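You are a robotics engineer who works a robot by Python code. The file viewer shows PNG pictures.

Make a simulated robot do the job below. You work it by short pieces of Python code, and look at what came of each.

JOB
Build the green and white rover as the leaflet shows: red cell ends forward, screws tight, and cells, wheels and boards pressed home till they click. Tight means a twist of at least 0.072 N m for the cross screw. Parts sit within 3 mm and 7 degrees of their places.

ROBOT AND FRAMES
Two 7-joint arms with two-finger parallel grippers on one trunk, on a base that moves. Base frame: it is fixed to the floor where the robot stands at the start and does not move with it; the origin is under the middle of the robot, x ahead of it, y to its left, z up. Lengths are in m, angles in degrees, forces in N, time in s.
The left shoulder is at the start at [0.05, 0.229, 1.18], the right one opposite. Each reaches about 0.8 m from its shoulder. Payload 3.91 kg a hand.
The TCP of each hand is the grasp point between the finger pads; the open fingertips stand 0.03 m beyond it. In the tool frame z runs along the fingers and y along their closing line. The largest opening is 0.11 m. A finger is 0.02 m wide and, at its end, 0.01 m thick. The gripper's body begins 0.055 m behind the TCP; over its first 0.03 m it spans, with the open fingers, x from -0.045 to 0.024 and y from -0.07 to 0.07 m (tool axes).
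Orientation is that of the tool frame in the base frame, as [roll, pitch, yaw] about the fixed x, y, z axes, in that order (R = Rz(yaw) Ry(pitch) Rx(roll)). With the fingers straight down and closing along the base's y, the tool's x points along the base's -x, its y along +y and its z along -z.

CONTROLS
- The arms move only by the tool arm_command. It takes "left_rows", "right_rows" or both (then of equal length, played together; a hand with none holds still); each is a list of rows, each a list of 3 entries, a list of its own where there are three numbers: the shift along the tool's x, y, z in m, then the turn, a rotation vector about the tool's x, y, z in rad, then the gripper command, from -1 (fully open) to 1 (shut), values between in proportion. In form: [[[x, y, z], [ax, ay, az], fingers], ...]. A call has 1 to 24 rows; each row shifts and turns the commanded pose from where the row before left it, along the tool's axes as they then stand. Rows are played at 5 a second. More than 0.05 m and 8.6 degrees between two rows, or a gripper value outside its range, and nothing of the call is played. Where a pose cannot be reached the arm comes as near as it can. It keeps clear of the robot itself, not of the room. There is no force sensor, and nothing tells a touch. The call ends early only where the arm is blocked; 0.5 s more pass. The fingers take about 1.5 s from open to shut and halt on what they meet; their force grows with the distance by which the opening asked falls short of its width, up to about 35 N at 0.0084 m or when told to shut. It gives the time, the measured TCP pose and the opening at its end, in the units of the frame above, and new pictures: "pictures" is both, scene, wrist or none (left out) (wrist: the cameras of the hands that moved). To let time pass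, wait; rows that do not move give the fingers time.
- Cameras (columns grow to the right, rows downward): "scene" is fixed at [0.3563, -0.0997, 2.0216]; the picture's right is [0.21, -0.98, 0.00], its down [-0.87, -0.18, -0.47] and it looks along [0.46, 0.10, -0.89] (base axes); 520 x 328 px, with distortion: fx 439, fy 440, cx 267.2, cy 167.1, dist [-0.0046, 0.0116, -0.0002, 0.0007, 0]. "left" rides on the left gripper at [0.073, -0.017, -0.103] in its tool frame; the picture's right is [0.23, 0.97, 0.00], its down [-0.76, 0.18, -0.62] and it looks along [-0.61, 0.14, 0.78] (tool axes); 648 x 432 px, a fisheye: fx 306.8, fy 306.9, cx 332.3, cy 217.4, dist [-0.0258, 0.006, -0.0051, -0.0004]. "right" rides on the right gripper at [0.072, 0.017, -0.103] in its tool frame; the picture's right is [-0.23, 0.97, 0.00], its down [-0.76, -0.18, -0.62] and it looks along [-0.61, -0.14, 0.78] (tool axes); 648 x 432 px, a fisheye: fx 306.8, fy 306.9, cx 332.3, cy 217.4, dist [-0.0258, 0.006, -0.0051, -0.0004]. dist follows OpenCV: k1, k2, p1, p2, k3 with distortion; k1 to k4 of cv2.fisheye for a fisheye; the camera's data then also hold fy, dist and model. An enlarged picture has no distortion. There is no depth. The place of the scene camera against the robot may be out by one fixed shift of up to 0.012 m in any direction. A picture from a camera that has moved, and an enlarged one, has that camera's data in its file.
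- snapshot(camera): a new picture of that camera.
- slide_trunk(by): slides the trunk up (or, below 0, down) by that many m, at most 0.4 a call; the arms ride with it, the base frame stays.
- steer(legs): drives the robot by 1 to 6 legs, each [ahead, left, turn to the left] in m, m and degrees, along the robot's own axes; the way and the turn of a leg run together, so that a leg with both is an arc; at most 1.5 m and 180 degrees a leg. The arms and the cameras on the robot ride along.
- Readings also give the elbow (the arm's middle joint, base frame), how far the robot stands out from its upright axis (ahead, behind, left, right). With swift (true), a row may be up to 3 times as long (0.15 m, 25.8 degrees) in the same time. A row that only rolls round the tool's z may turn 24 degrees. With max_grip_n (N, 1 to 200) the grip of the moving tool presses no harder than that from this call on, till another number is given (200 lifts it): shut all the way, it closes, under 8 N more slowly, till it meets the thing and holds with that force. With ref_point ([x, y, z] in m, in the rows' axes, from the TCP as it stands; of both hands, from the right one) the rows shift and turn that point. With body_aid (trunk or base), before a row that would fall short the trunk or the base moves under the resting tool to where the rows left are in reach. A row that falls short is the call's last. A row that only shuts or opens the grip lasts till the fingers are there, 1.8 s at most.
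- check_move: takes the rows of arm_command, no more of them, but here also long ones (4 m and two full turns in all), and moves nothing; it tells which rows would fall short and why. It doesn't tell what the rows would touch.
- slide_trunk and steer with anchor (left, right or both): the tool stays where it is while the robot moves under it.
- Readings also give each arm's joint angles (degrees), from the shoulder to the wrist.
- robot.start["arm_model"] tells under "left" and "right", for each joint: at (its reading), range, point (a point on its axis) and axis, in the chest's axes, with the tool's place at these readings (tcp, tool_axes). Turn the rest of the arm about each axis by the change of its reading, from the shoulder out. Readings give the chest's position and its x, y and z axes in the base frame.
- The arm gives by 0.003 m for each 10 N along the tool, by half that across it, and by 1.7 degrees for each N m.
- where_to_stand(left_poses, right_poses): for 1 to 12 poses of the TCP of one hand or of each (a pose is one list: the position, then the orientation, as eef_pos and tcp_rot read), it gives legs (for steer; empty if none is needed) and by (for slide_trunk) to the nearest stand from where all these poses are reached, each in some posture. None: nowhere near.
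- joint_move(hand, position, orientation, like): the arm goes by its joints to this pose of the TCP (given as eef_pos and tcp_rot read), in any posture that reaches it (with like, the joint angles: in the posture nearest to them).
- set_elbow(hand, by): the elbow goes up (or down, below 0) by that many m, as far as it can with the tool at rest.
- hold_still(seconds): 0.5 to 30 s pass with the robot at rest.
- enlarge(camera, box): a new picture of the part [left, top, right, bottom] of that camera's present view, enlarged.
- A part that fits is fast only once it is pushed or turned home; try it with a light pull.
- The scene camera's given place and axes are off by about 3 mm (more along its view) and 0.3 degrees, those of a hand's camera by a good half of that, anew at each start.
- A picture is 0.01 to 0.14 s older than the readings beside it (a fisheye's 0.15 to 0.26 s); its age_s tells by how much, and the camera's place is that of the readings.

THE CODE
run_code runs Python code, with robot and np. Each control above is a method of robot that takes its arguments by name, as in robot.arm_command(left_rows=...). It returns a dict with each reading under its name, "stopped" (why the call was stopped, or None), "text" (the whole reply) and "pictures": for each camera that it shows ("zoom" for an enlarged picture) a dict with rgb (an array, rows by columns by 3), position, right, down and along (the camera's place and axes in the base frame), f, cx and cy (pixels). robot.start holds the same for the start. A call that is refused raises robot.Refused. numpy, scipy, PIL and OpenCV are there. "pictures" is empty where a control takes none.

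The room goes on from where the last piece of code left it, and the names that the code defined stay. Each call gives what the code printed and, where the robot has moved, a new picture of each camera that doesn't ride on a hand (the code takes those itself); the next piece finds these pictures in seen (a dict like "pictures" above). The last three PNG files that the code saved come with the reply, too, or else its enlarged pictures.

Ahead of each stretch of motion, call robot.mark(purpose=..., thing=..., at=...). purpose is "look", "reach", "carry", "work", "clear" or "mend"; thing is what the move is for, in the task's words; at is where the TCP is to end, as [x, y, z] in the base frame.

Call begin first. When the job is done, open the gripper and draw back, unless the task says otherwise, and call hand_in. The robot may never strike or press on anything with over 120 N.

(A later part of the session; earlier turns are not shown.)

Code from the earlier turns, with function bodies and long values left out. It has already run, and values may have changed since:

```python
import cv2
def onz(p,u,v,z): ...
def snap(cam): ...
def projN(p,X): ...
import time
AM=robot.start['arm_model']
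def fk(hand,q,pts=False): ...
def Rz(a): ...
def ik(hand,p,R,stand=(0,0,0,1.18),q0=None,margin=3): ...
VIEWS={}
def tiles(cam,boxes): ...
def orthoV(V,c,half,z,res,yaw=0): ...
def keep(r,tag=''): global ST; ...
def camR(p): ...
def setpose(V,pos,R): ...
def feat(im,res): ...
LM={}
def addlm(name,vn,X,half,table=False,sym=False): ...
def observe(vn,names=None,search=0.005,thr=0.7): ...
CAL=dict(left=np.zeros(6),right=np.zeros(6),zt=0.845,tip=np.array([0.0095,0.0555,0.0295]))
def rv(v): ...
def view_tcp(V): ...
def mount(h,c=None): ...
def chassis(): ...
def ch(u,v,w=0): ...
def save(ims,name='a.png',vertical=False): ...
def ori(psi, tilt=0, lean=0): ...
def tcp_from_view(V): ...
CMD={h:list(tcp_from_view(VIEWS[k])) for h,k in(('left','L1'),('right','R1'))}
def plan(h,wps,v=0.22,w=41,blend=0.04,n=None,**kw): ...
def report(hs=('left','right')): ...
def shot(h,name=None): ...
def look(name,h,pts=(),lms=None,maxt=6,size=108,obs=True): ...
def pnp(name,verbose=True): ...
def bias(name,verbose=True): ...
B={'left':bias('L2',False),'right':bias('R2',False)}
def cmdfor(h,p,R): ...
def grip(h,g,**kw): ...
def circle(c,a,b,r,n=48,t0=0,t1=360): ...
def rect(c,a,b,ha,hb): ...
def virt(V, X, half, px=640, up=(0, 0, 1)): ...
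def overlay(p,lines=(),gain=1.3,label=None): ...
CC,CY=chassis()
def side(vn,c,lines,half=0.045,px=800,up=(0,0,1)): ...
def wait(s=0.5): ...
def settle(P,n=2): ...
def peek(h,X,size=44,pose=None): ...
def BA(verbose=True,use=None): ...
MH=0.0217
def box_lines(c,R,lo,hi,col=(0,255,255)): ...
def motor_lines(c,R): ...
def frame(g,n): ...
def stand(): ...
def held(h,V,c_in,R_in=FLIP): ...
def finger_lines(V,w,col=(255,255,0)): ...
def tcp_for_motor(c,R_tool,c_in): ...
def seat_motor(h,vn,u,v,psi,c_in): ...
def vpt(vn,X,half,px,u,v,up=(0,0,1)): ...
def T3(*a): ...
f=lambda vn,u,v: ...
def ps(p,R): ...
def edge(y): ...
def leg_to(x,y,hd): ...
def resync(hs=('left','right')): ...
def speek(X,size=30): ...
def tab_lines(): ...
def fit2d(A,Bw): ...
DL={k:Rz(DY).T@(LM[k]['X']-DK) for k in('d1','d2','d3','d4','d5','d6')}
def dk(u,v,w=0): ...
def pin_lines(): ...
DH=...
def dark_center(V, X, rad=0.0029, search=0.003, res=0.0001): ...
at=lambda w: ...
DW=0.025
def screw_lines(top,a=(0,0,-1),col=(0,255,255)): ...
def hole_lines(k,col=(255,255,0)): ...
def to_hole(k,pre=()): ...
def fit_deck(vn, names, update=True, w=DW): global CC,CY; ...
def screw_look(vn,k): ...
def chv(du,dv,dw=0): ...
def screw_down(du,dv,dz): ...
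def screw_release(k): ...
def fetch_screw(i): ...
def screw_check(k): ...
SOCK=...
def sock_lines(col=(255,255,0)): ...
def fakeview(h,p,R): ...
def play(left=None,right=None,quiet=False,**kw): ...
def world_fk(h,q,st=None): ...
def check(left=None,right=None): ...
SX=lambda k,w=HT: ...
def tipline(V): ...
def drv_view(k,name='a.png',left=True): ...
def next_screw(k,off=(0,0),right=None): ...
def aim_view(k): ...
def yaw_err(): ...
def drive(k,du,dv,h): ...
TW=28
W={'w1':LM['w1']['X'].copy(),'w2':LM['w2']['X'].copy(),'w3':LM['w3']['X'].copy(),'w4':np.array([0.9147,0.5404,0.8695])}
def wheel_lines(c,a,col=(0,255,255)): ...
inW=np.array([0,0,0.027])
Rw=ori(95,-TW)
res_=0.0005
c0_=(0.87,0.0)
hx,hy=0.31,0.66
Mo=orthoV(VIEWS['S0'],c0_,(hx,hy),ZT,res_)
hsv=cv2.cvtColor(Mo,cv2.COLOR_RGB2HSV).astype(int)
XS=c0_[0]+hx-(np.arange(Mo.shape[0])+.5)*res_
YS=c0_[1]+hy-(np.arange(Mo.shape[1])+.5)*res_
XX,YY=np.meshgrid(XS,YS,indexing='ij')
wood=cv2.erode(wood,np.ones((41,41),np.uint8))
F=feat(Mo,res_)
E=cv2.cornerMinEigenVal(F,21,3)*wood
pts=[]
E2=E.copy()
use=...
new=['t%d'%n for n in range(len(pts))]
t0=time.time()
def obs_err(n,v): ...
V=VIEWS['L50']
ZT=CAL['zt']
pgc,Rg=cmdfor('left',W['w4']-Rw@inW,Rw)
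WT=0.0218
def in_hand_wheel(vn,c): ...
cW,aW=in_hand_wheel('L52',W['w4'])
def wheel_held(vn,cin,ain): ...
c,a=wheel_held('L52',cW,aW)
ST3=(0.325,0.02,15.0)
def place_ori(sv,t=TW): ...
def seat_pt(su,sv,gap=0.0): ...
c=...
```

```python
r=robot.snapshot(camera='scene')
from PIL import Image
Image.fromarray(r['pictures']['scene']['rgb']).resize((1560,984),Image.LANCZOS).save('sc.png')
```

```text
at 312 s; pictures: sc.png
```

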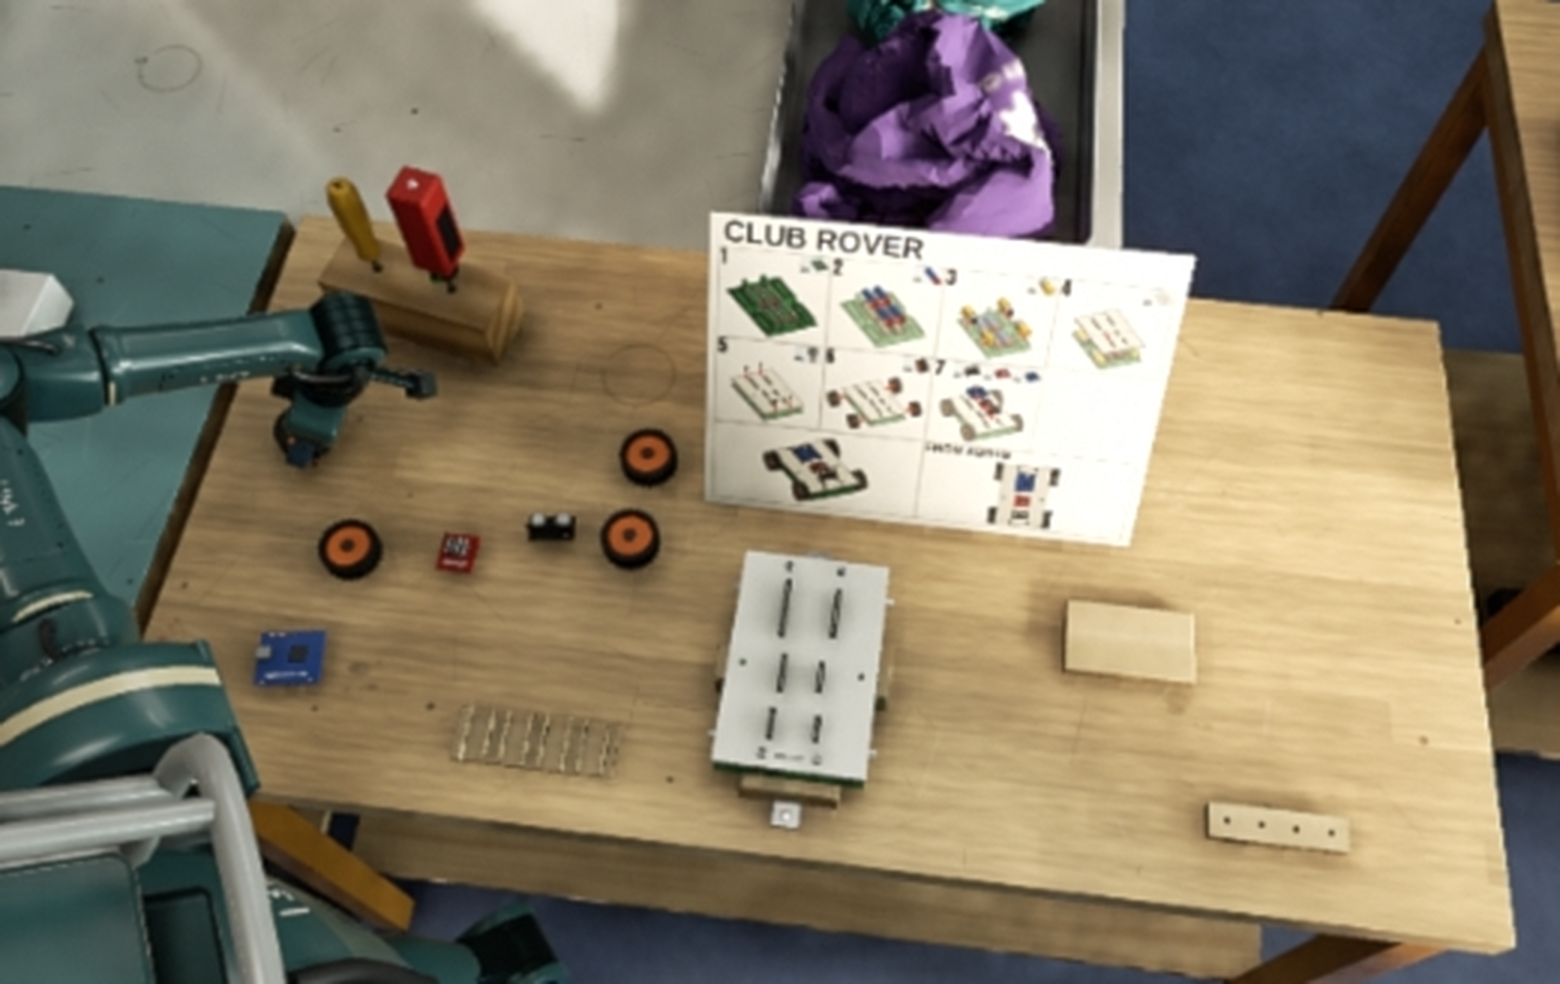

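```python
ST3=(0.325,0.02,15)
def arc(x0,y0,h0,leg,s):
    th=np.radians(leg[2])*s; v=np.array(leg[:2])*s
    if abs(th)<1e-6: d=v
    else: d=np.array([[np.sin(th),-(1-np.cos(th))],[1-np.cos(th),np.sin(th)]])@v/th
    d=Rz(h0)[:2,:2]@d; return x0+d[0],y0+d[1],h0+leg[2]*s
leg=leg_to(*ST3); print(leg)
q=np.array(ST['left_joint angles'])
p0,R0c=CMD['left']
for tgt,Rt in [((0.85,0.30,1.0),ori(95,20)),((0.83,0.22,0.99),ori(95,62))]:
    P=plan('left',[(p0+[0,0,0.06],R0c,1),(np.array(tgt),Rt,1)])
    q=np.array(ST['left_joint angles'])
    for i,(p,R,g) in enumerate(P):
        q,e,a=ik('left',p,R,stand(),q)
        if i%3==0 or i==len(P)-1: print(i,np.round(q),round(e,1),round(a,1))
    print(check(left=P)['text'][:400])
    for s in np.linspace(0,1,9):
        x,y,hd=arc(*ST['robot x, y, heading'],leg,s)
        q,e,a=ik('left',tgt,Rt,(x,y,hd,1.18),q); print('  s',s,np.round([x,y,hd],3),np.round(q),round(e,1),round(a,1))
print(AM['left']['range'])
```

```text
[0.09954665256110885, -0.2619215044365174, 63.9]
0 [  78.  100. -101.   99. -108.   91.  -34.] 0.0 0.0
3 [ 86. 104. -93. 109. -98.  94. -31.] 0.0 0.0
6 [ 91. 103. -92. 118. -87.  81. -22.] 0.0 0.0
8 [ 93. 102. -93. 122. -85.  71. -18.] 0.0 0.0
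every row is in reach
  s 0.0 [  0.307   0.285 -48.9  ] [ 93. 102. -93. 121. -84.  71. -18.] 0.0 0.0
  s 0.125 [  0.293   0.253 -40.912] [ 93.  92. -93. 114. -82.  71. -23.] 0.0 0.0
  s 0.25 [  0.283   0.22  -32.925] [ 93.  82. -93. 107. -80.  72. -29.] 0.0 0.0
  s 0.375 [  0.278   0.185 -24.938] [ 92.  73. -93. 100. -78.  72. -35.] 0.0 0.0
  s 0.5 [  0.278   0.15  -16.95 ] [ 92.  63. -92.  92. -76.  74. -41.] 0.0 0.0
  s 0.625 [ 0.283  0.115 -8.962] [ 91.  54. -92.  85. -75.  75. -47.] 0.0 0.0
  s 0.75 [ 0.292  0.082 -0.975] [ 91.  45. -91.  77. -73.  77. -54.] 0.0 0.0
  s 0.875 [0.307 0.05  7.013] [ 90.  36. -91.  70. -72.  79. -60.] 0.0 0.0
  s 1.0 [ 0.325  0.02  15.   ] [ 90.  28. -90.  63. -72.  81. -66.] 0.0 0.0
0 [  78.  100. -101.   99. -108.   91.  -35.] 0.0 0.0
3 [ 86. 106. -94. 107. -98.  91. -34.] 0.0 0.0
6 [ 91. 110. -97. 114. -87.  75. -32.] 0.0 0.0
9 [  96.  111. -104.  121.  -78.   53.  -33.] 0.0 0.0
12 [ 103.  109. -119.  124.  -67.   26.  -43.] 0.0 0.0
13 [ 106.  108. -124.  125.  -63.   22.  -48.] 0.0 0.0
every row is in reach
  s 0.0 [  0.307   0.285 -48.9  ] [ 106.  108. -123.  125.  -63.   22.  -48.] 0.0 0.0
  s 0.125 [  0.293   0.253 -40.912] [ 110.   97. -129.  118.  -48.   23.  -61.] 0.0 0.0
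  s 0.25 [  0.283   0.22  -32.925] [ 106.   85. -126.  111.  -31.   25.  -75.] 0.0 0.0
  s 0.375 [  0.278   0.185 -24.938] [ 100.   75. -121.  104.  -23.   30.  -83.] 0.0 0.0
  s 0.5 [  0.278   0.15  -16.95 ] [  97.   66. -117.   97.  -19.   35.  -87.] 0.0 0.0
  s 0.625 [ 0.283  0.115 -8.962] [  94.   57. -114.   89.  -17.   41.  -90.] 0.0 0.0
  s 0.75 [ 0.292  0.082 -0.975] [  92.   49. -112.   82.  -15.   47.  -92.] 0.0 0.0
  s 0.875 [0.307 0.05  7.013] [  91.   40. -111.   75.  -15.   54.  -94.] 0.0 0.0
  s 1.0 [ 0.325  0.02  15.   ] [  90.   32. -110.   68.  -15.   60.  -96.] 0.0 0.0
[[-66.0, 170.0], [-23.0, 147.0], [-147.0, 147.0], [2.0, 144.0], [-164.0, 164.0], [-115.0, 115.0], [-172.0, 172.0]]
at 312 s; pictures: scene
```

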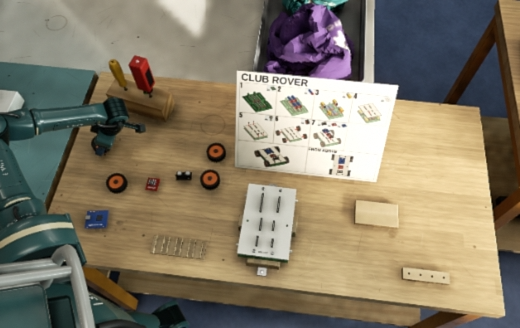

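```python
def equiv(p,R,s,leg):
    x0,y0,h0=ST['robot x, y, heading']; x,y,hd=arc(x0,y0,h0,leg,s)
    Rr=Rz(h0-hd); return np.array([x0,y0,0])+Rr@(np.array(p)-[x,y,0]), Rr@R
for tgt,Rt in [((0.85,0.30,1.0),ori(95,20)),((0.83,0.22,0.99),ori(95,62)),((0.84,0.22,0.97),ori(95,62)),((0.84,0.20,0.97),ori(95,35))]:
    P=plan('left',[(p0+[0,0,0.06],R0c,1),(np.array(tgt),Rt,1)])
    P=P[1::2]+[P[-1]]
    E=[(*equiv(tgt,Rt,s,leg),1) for s in np.linspace(0,1,17)[1:]]
    c=check(left=P+E); print(tgt,len(P),c['text'][:600]); print({k:v for k,v in c.items() if k!='text'})
```

```text
(0.85, 0.3, 1.0) 5 every row is in reach
{'stopped': None, 'every row is in reach': True, 'pictures': {}}
(0.83, 0.22, 0.99) 8 every row is in reach
{'stopped': None, 'every row is in reach': True, 'pictures': {}}
(0.84, 0.22, 0.97) 8 every row is in reach
{'stopped': None, 'every row is in reach': True, 'pictures': {}}
(0.84, 0.2, 0.97) 6 every row is in reach
{'stopped': None, 'every row is in reach': True, 'pictures': {}}
at 312 s; pictures: scene
```

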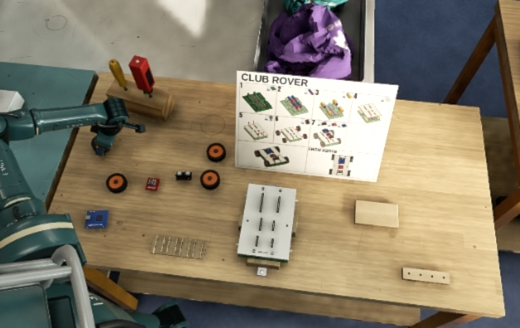

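```python
tgt=np.array([0.83,0.23,0.98]); Rt=ori(95,55)
robot.mark(purpose='carry',thing='wheel',at=tgt.tolist())
P=plan('left',[(p0+[0,0,0.06],R0c,1),(tgt,Rt,1)],v_start=0.08,start_len=0.02)
play(left=P)
print(ST['left_elbow'])
E=[(*equiv(tgt,Rt,s,leg),1) for s in np.linspace(0,1,25)[1:]]
print(check(left=E)['text'])
_=shot('left','l.png')
```

```text
left t 315.4 pos [0.8307 0.2284 0.9792] err mm [ 0.7 -1.6 -0.8] rot err [-0.08 -0.18  0.25] w 0.0565 q [104.4, 106.9, -121.5, 125.0, -75.4, 26.8, -34.8]
[0.6943, 0.6504, 1.1556]
every row is in reach
at 315 s; pictures: scene, l.png
```

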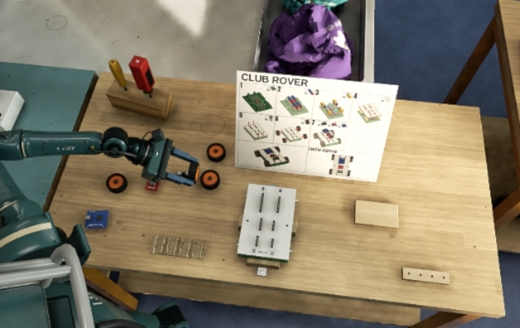

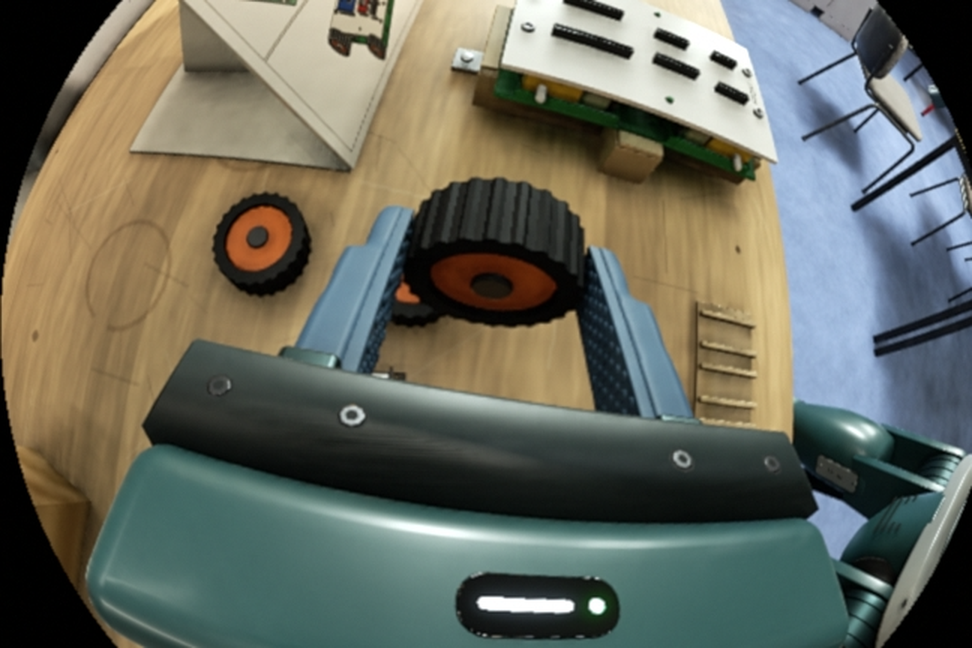

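```python
robot.mark(purpose='carry',thing='wheel',at=tgt.tolist())
r=keep(robot.steer(legs=[leg_to(*ST3)],anchor='left'),'steer'); print(r['text'][:1500]); resync(); report()
```

```text
t: 324.7
left_eef_pos: [0.8318, 0.2349, 0.9803]
left_tcp_rot: [-179.9, -54.9, -84.6]
left_width: 0.0565
left_joint angles: [90.7, 31.5, -109.1, 68.8, -23.6, 59.1, -90.1]
left_elbow: [0.5413, 0.4756, 1.1755]
right_eef_pos: [0.76, -0.0765, 1.0153]
right_tcp_rot: [179.8, 24.7, -135.2]
right_width: 0.0002
right_joint angles: [81.7, 69.8, -78.9, 134.6, -104.2, 74.1, -143.4]
right_elbow: [0.6345, -0.4234, 1.1638]
trunk travel left (down, up): [-0.399, 0.104]
robot x, y, heading: [0.3276, 0.0244, 15.2]
stands out: [0.613, 0.295, 0.446, 0.575]
chest position: [0.3273, 0.0255, 1.1787]
chest axes: [[0.964, 0.2661, 0.0002], [-0.2661, 0.964, 0.0], [-0.0002, -0.0001, 1.0]]
left t 324.7 pos [0.8318 0.2349 0.9803] err mm [0. 0. 0.] rot err [0. 0. 0.] w 0.0565 q [90.7, 31.5, -109.1, 68.8, -23.6, 59.1, -90.1]
right t 324.7 pos [ 0.76   -0.0765  1.0153] err mm [0. 0. 0.] rot err [0. 0. 0.] w 0.0002 q [81.7, 69.8, -78.9, 134.6, -104.2, 74.1, -143.4]
at 325 s; pictures: scene
```

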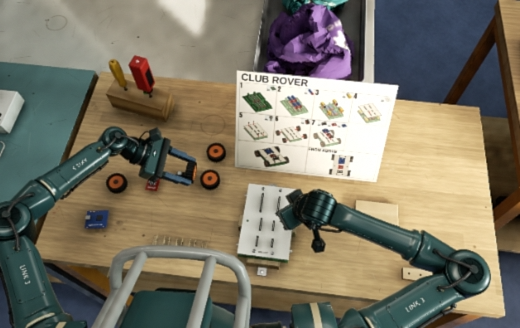

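```python
print([k for k in VIEWS][-12:]); print({k:(np.round(v['X'],4).tolist(),v['live']) for k,v in LM.items()})
shafts=[ch(su*0.0718,sv*0.072,MH/2) for su in (1,-1) for sv in (1,-1)]
look('L53','left',pts=[ch(0.0718,0.072,MH/2),ch(-0.0718,0.072,MH/2),ch(0.08,0.0,DW),ch(0,0.04,DW),ch(-0.08,0,DW)]); pnp('L53')
a=shot('left'); b=shot('right')
save([a['rgb'],b['rgb']],'a.png')
print(DH, MH, DW, SOCK)
```

```text
['R30', 'R31', 'R32', 'R33', 'R34', 'R40', 'Lv', 'Rv', 'Sd2', 'L50', 'L51', 'L52']
{'k1': ([0.6475, 0.0863, 0.8496], True), 'k2': ([0.6682, 0.3206, 0.8496], True), 'k3': ([0.6439, 0.4252, 0.8496], True), 'k4': ([0.735, 0.5954, 0.8496], True), 'k5': ([0.8248, -0.5777, 0.8496], True), 'ring': ([1.0609, 0.2271, 0.8496], True), 'sc1': ([0.7069, 0.3061, 0.8496], True), 'sc2': ([0.7268, 0.1157, 0.8496], True), 'xFL': ([0.6958, -0.0028, 0.8883], False), 'xFR': ([0.6986, -0.0346, 0.8883], False), 'xRL': ([0.7762, 0.0043, 0.8884], False), 'xRR': ([0.7792, -0.0275, 0.8882], False), 'pFL': ([0.6696, 0.0038, 0.9101], False), 'pFR': ([0.6738, -0.0439, 0.9102], False), 'pRL': ([0.8469, 0.0194, 0.91], False), 'front': ([0.6715, -0.0228, 0.8881], False), 'd1': ([0.8771, -0.2136, 0.8676], False), 'd2': ([0.8294, -0.2177, 0.8675], False), 'd3': ([0.9147, -0.3087, 0.8674], False), 'd4': ([0.8093, -0.3178, 0.8675], False), 'd5': ([0.8931, -0.391, 0.8675], False), 'd6': ([0.8454, -0.3953, 0.8675], False), 'w1': ([0.8684, 0.1826, 0.8681], False), 'w2': ([0.9596, 0.1889, 0.8694], False), 'w3': ([0.8001, 0.4461, 0.8702], False), 'ctl': ([0.6666, 0.4583, 0.8601], True), 'drv': ([0.808, 0.3429, 0.8601], True), 'bolt': ([0.6361, -0.0238, 0.852], True), 't2': ([0.8758, 0.4157, 0.8496], True), 't4': ([0.9521, -0.6085, 0.8496], True), 't7': ([0.949, 0.4985, 0.8496], True), 't9': ([0.6954, 0.589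, 0.8496], True), 't10': ([1.0438, -0.3813, 0.8496], True), 't11': ([0.8046, 0.4086, 0.8496], True), 't12': ([1.0228, 0.2884, 0.8496], True), 't13': ([1.0259, 0.2179, 0.8496], True), 't15': ([0.8705, -0.6344, 0.8496], True), 't16': ([1.0549, 0.2678, 0.8496], True), 't17': ([0.7707, 0.5598, 0.8496], True), 't18': ([0.6894, 0.4034, 0.8496], True), 't21': ([0.7594, -0.2709, 0.8496], True), 't22': ([0.6547, -0.3359, 0.8496], True), 't28': ([0.7071, 0.1313, 0.8495], True), 't29': ([1.0703, 0.1968, 0.8496], True), 't30': ([0.996, 0.3018, 0.8496], True), 't33': ([0.8685, 0.144, 0.8496], True), 't34': ([0.7802, 0.3885, 0.8496], True), 't35': ([0.9605, -0.3535, 0.8496], True), 't36': ([0.6653, 0.586, 0.8496], True), 'k6': ([0.8877, 0.5222, 0.8496], True), 'k7': ([0.9484, 0.4968, 0.8496], True)}
L53 seen {'k1': (1.0, [-1.4, -0.3]), 'ring': (0.92, [2.7, -2.5]), 'sc2': (0.95, [-0.8, -0.8]), 't12': (0.97, [2.8, -1.7]), 't13': (0.99, [2.2, -2.5]), 't16': (0.98, [2.8, -2.2]), 't28': (0.96, [-0.9, -0.5]), 't29': (0.96, [2.7, -2.9])}
L53 n 8 dn [ 0.16  0.23 -1.15] [0.   0.04 0.11] err {'k1': 0.44, 'ring': 1.88, 'sc2': 0.05, 't12': 1.91, 't13': 1.77, 't16': 1.94, 't28': 0.1, 't29': 1.88}
L53 tcp [0.8314 0.2355 0.9791] bias mm [-0.39  0.65 -1.21] deg [0.01 0.08 0.07]
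{'d1': (0.0891, -0.024), 'd2': (0.0891, 0.024), 'd3': (-0.0089, -0.0529), 'd4': (-0.0089, 0.0529), 'd5': (-0.0891, -0.024), 'd6': (-0.0891, 0.024)} 0.0217 0.025 {'ctl': [(0.046, 0.023, 0.0273), (0.046, -0.023, 0.0224)], 'drv': [(-0.016, 0.017, 0.0172), (-0.016, -0.017, 0.0134)], 'sen': [(-0.063, 0.02, 0.01335), (-0.063, -0.02, 0.01085)]}
at 325 s; pictures: a.png
```

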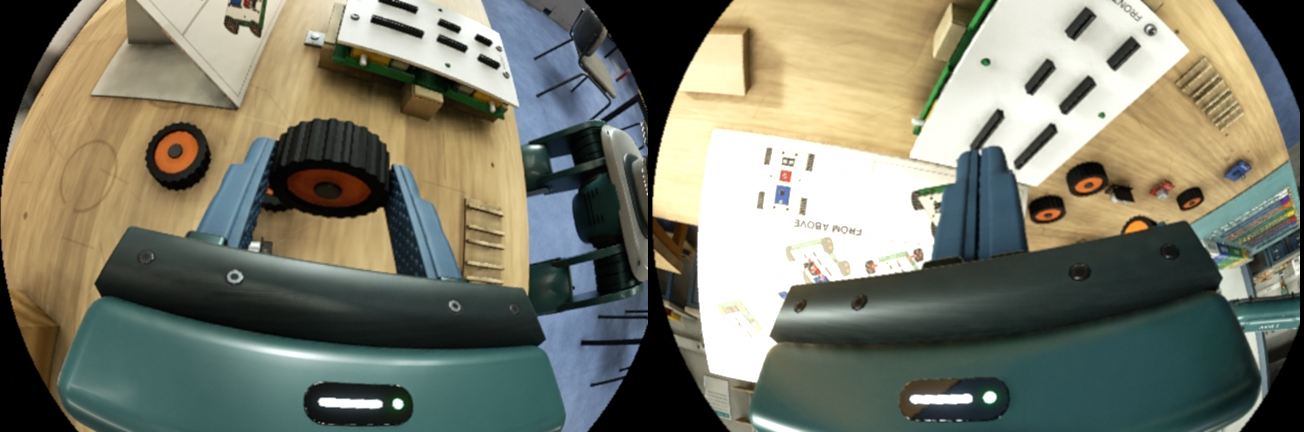

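```python
U,Vv_,Wz=Rz(CY).T
def shaft_lines(su,sv,du=0,dw=0,col=(255,0,255)):
    return [(circle(ch(su*0.0718+du,sv*v,MH/2+dw),U,Wz,0.0027),col) for v in (0.0626,0.0746)]
def deck_lines():
    return [(rect(ch(0,0,DW),U,Vv_,0.1,0.066),(0,255,0))]+[(circle(ch(u,v,DW),U,Vv_,0.003),(0,255,255)) for u,v in DH.values()]+sock_lines()
save([side('L53',ch(0.0718,0.072,MH/2),shaft_lines(1,1)+deck_lines(),0.02,600),side('L53',ch(-0.0718,0.072,MH/2),shaft_lines(-1,1)+deck_lines(),0.02,600)],'a.png')
save([overlay(virt(VIEWS['L53'],ch(0,0.02,DW),(0.115,0.055),1500),shaft_lines(1,1)+shaft_lines(-1,1)+deck_lines())],'b.png')
```

```text
at 325 s; pictures: a.png, b.png
```

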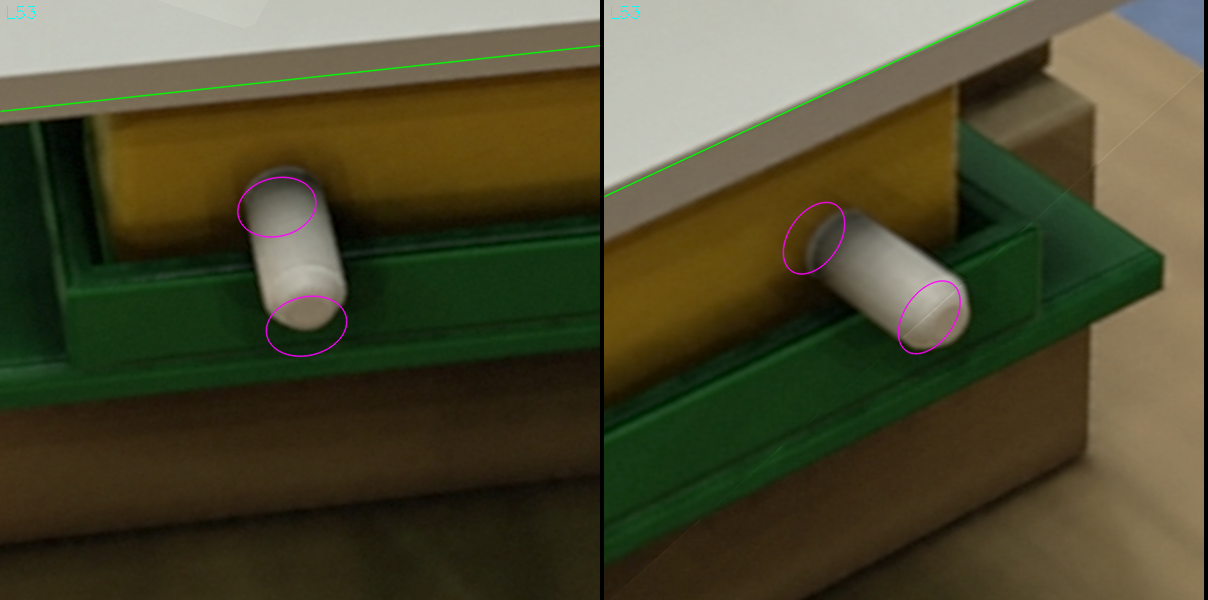

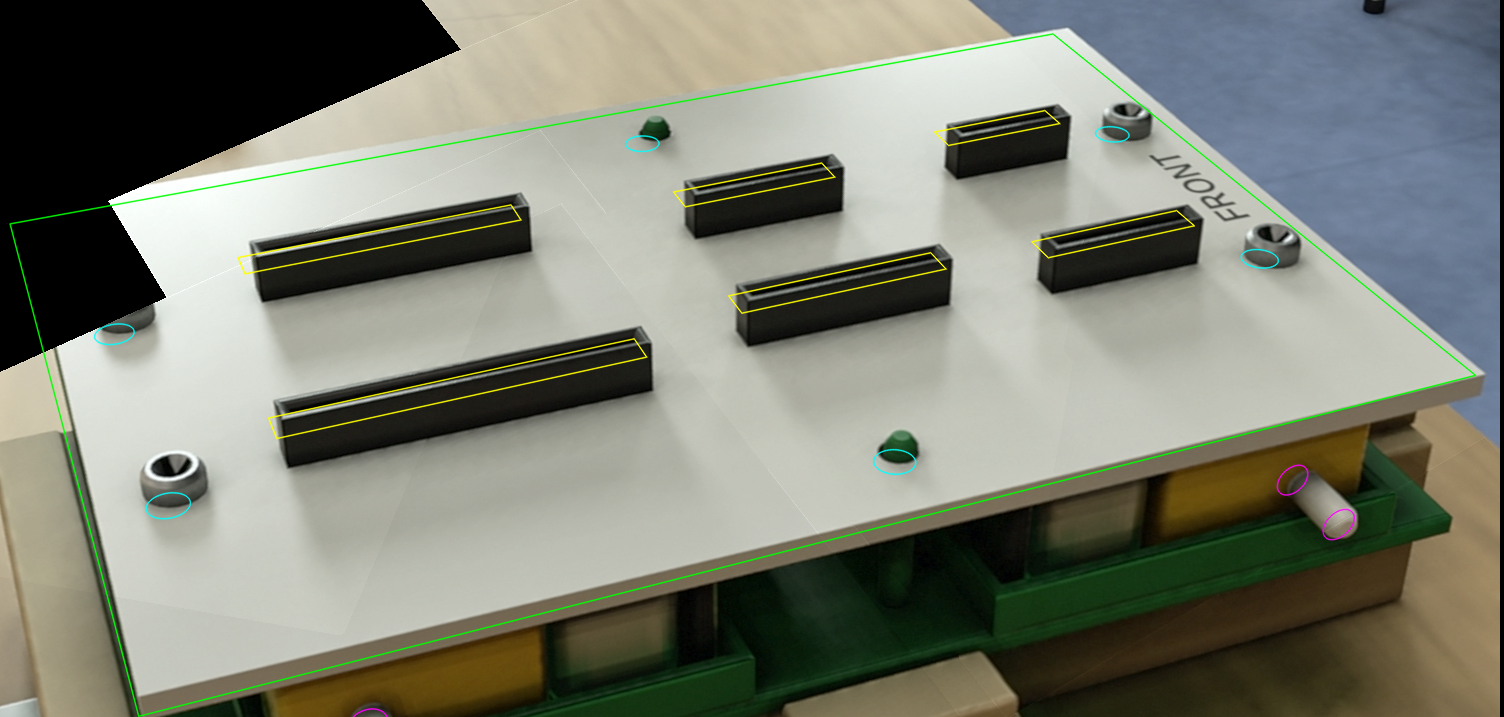

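```python
def align(a,b):
    a=np.array(a,float)/np.linalg.norm(a); b=np.array(b,float)/np.linalg.norm(b); c=np.cross(a,b); s=np.linalg.norm(c)
    return np.eye(3) if s<1e-9 else rv(c/s*np.arctan2(s,a@b))
def wheel_pose(su,sv,gap,cin,ain,off=(0,0,0)):
    R=place_ori(sv); R=align(R@ain,sv*Vv_)@R
    return seat_pt(su,sv,gap)+Rz(CY)@np.array(off,float)-R@cin,R
p,R=wheel_pose(1,1,0.035,cW,aW); print(p,cW,aW)
robot.mark(purpose='carry',thing='wheel',at=p.tolist())
play(left=settle(plan('left',[(p,R,1)],v=0.15)))
look('L54','left',pts=[ch(0.0718,0.072,MH/2),ch(-0.0718,0.072,MH/2),ch(0.089,0.024,DW),ch(-0.009,0.053,DW),ch(-0.08,0,DW),ch(0.03,0.023,DW),p+R@(cW+aW*WT/2)]); pnp('L54')
look('R41','right',pts=[p+R@(cW-aW*WT/2),ch(0.089,0.024,DW),ch(-0.009,0.053,DW),ch(0.0718,-0.072,MH/2),ch(-0.009,-0.053,DW),ch(-0.089,0.024,DW),ch(0.0,0.0,DW),ch(-0.06,0.0,DW)]); pnp('R41')
a=shot('left'); b=shot('right')
save([a['rgb'],b['rgb']],'a.png')
c,a_=wheel_held('L54',cW,aW)
save([side('L54',ch(0.0718,0.072,MH/2),shaft_lines(1,1)+deck_lines(),0.02,600),side('R41',c-a_*WT/2,wheel_lines(c,a_)+deck_lines()+[(circle(c-a_*WT/2,U,Wz,0.0027),(255,0,255))],0.035,800)],'b.png')
```

```text
[0.8208 0.1295 0.9136] [-0.0019  0.      0.0274] [-0.4708  0.     -0.8822]
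left t 326.4 pos [0.819  0.1286 0.9147] err mm [-1.8 -0.9  1.1] rot err [ 0.11  0.06 -0.05] w 0.0565 q [78.5, 23.2, -104.6, 70.7, -23.2, 46.3, -93.5]
L54 seen {'k1': (1.0, [-0.9, -1.3])}
L54 n 1 dn [ 0.16  0.8  -0.62] [ 0.01 -0.01 -0.01] err {'k1': 0.06}
L54 tcp [0.819  0.1302 0.9138] bias mm [-1.79  0.64  0.22] deg [ 0.07  0.09 -0.03]
R41 seen {'k1': (0.89, [-0.8, -0.3])}
R41 n 1 dn [0.72 0.16 0.08] [ 0.   -0.01 -0.02] err {'k1': 0.04}
R41 tcp [ 0.7611 -0.0757  1.0146] bias mm [ 1.12  0.77 -0.66] deg [-0.03 -0.   -0.01]
at 326 s; pictures: scene, a.png, b.png
```

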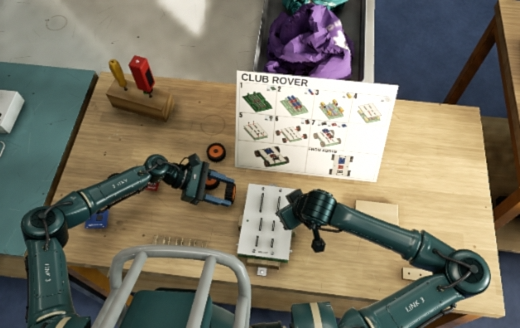

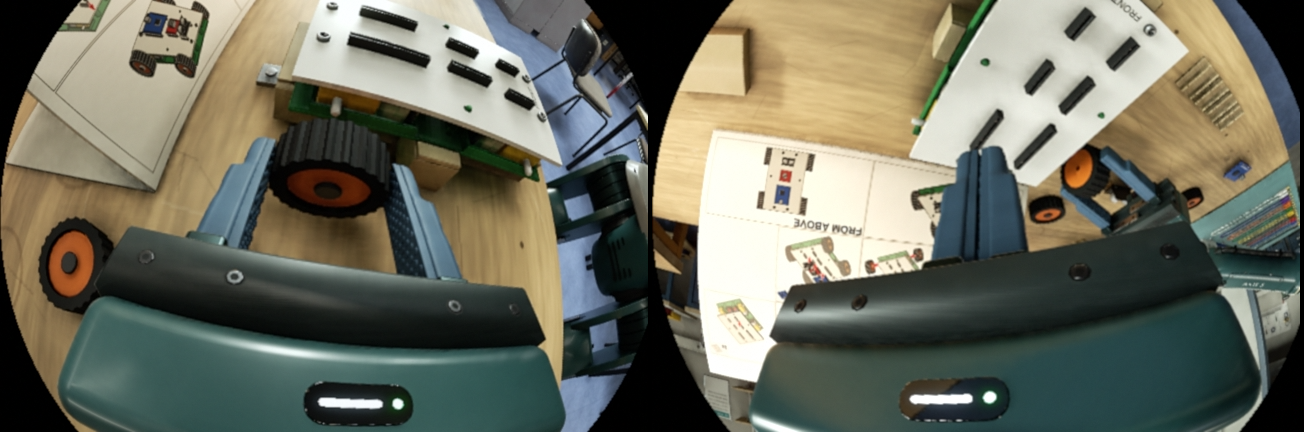

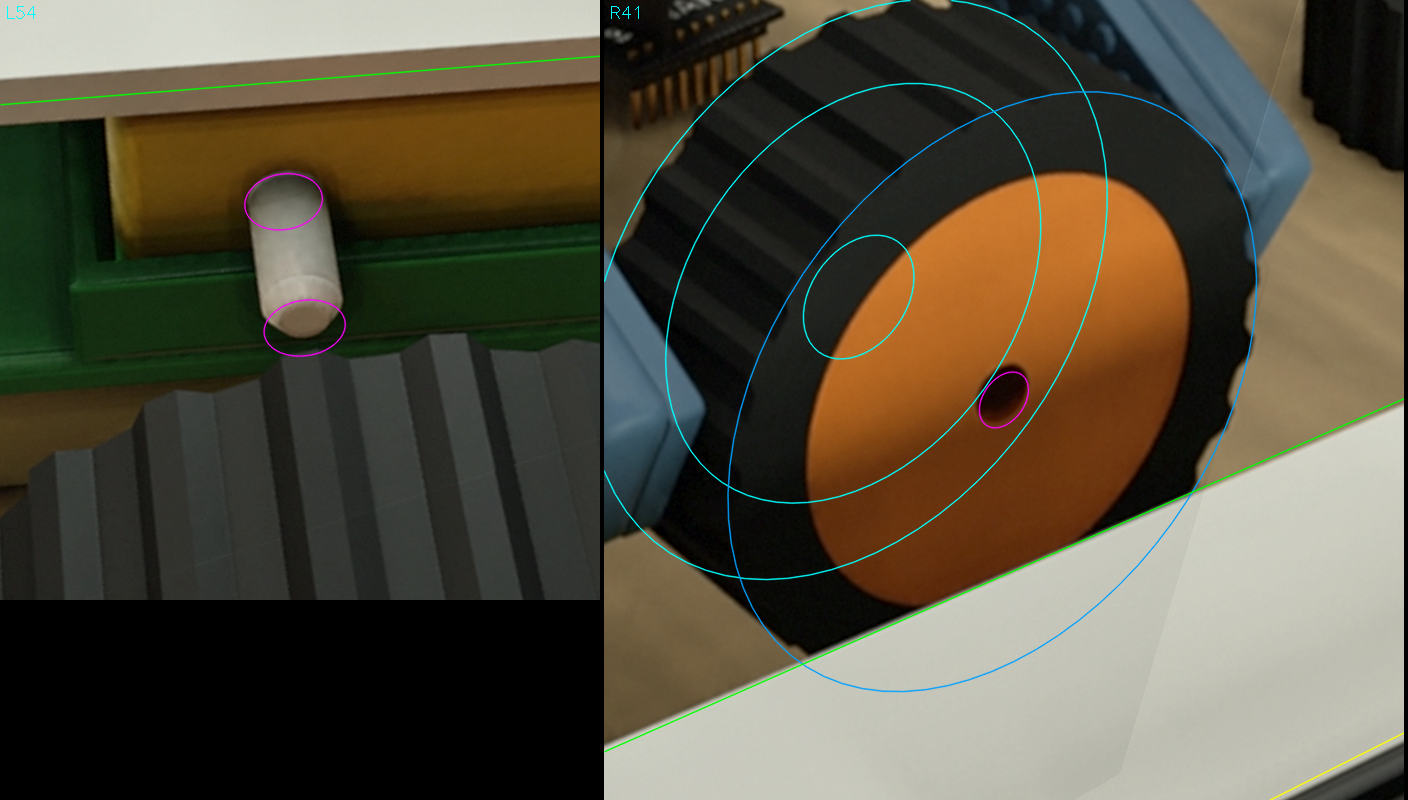

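```python
def fullview(name,h,pts,size=108):
    # tiles on a grid, covering the given 3D points
    base=snap(h); V=dict(cam=h,base=base,z=[],state=dict(ST)); setpose(V,base['position'],camR(base))
    p,R=view_tcp(V); t,Rm=mount(h); pos=p+R@t; Rc=R@Rm; setpose(V,pos,Rc)
    uv=projN(base,np.array(pts)); uv=uv[(uv[:,0]>2)&(uv[:,0]<646)&(uv[:,1]>2)&(uv[:,1]<430)]
    st=size-22; cells=sorted({(int(a//st),int(b//st)) for a,b in uv})
    for a,b in cells:
        u=int(np.clip(a*st-11,0,648-size)); v=int(np.clip(b*st-11,0,432-size))
        try: V['z']+=tiles(h,[[u,v,u+size,v+size]])
        except robot.Refused as e: print('refused',u,v,e)
    setpose(V,pos,Rc); VIEWS[name]=V; print(name,len(V['z']),'tiles'); return V
RPTS=[ch(u,v,w) for u in np.linspace(-0.104,0.104,27) for v in np.linspace(-0.078,0.078,17) for w in (DW,0.008)]
def wpts(c,a): return list(np.vstack([np.array(l[0]) for l in wheel_lines(c,a)]))
fullview('L54','left',RPTS+wpts(c,a_)); fullview('R41','right',RPTS+wpts(c,a_))
save([overlay(virt(VIEWS['L54'],ch(0.02,0.03,DW),(0.15,0.09),1500),shaft_lines(1,1)+shaft_lines(-1,1)+deck_lines()+wheel_lines(c,a_))],'a.png')
save([overlay(virt(VIEWS['R41'],ch(0.0,0.0,DW),(0.14,0.12),1400,up=U),shaft_lines(1,-1)+shaft_lines(-1,-1)+deck_lines()+wheel_lines(c,a_))],'b.png')
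```

```text
L54 12 tiles
R41 11 tiles
at 326 s; pictures: a.png, b.png
```

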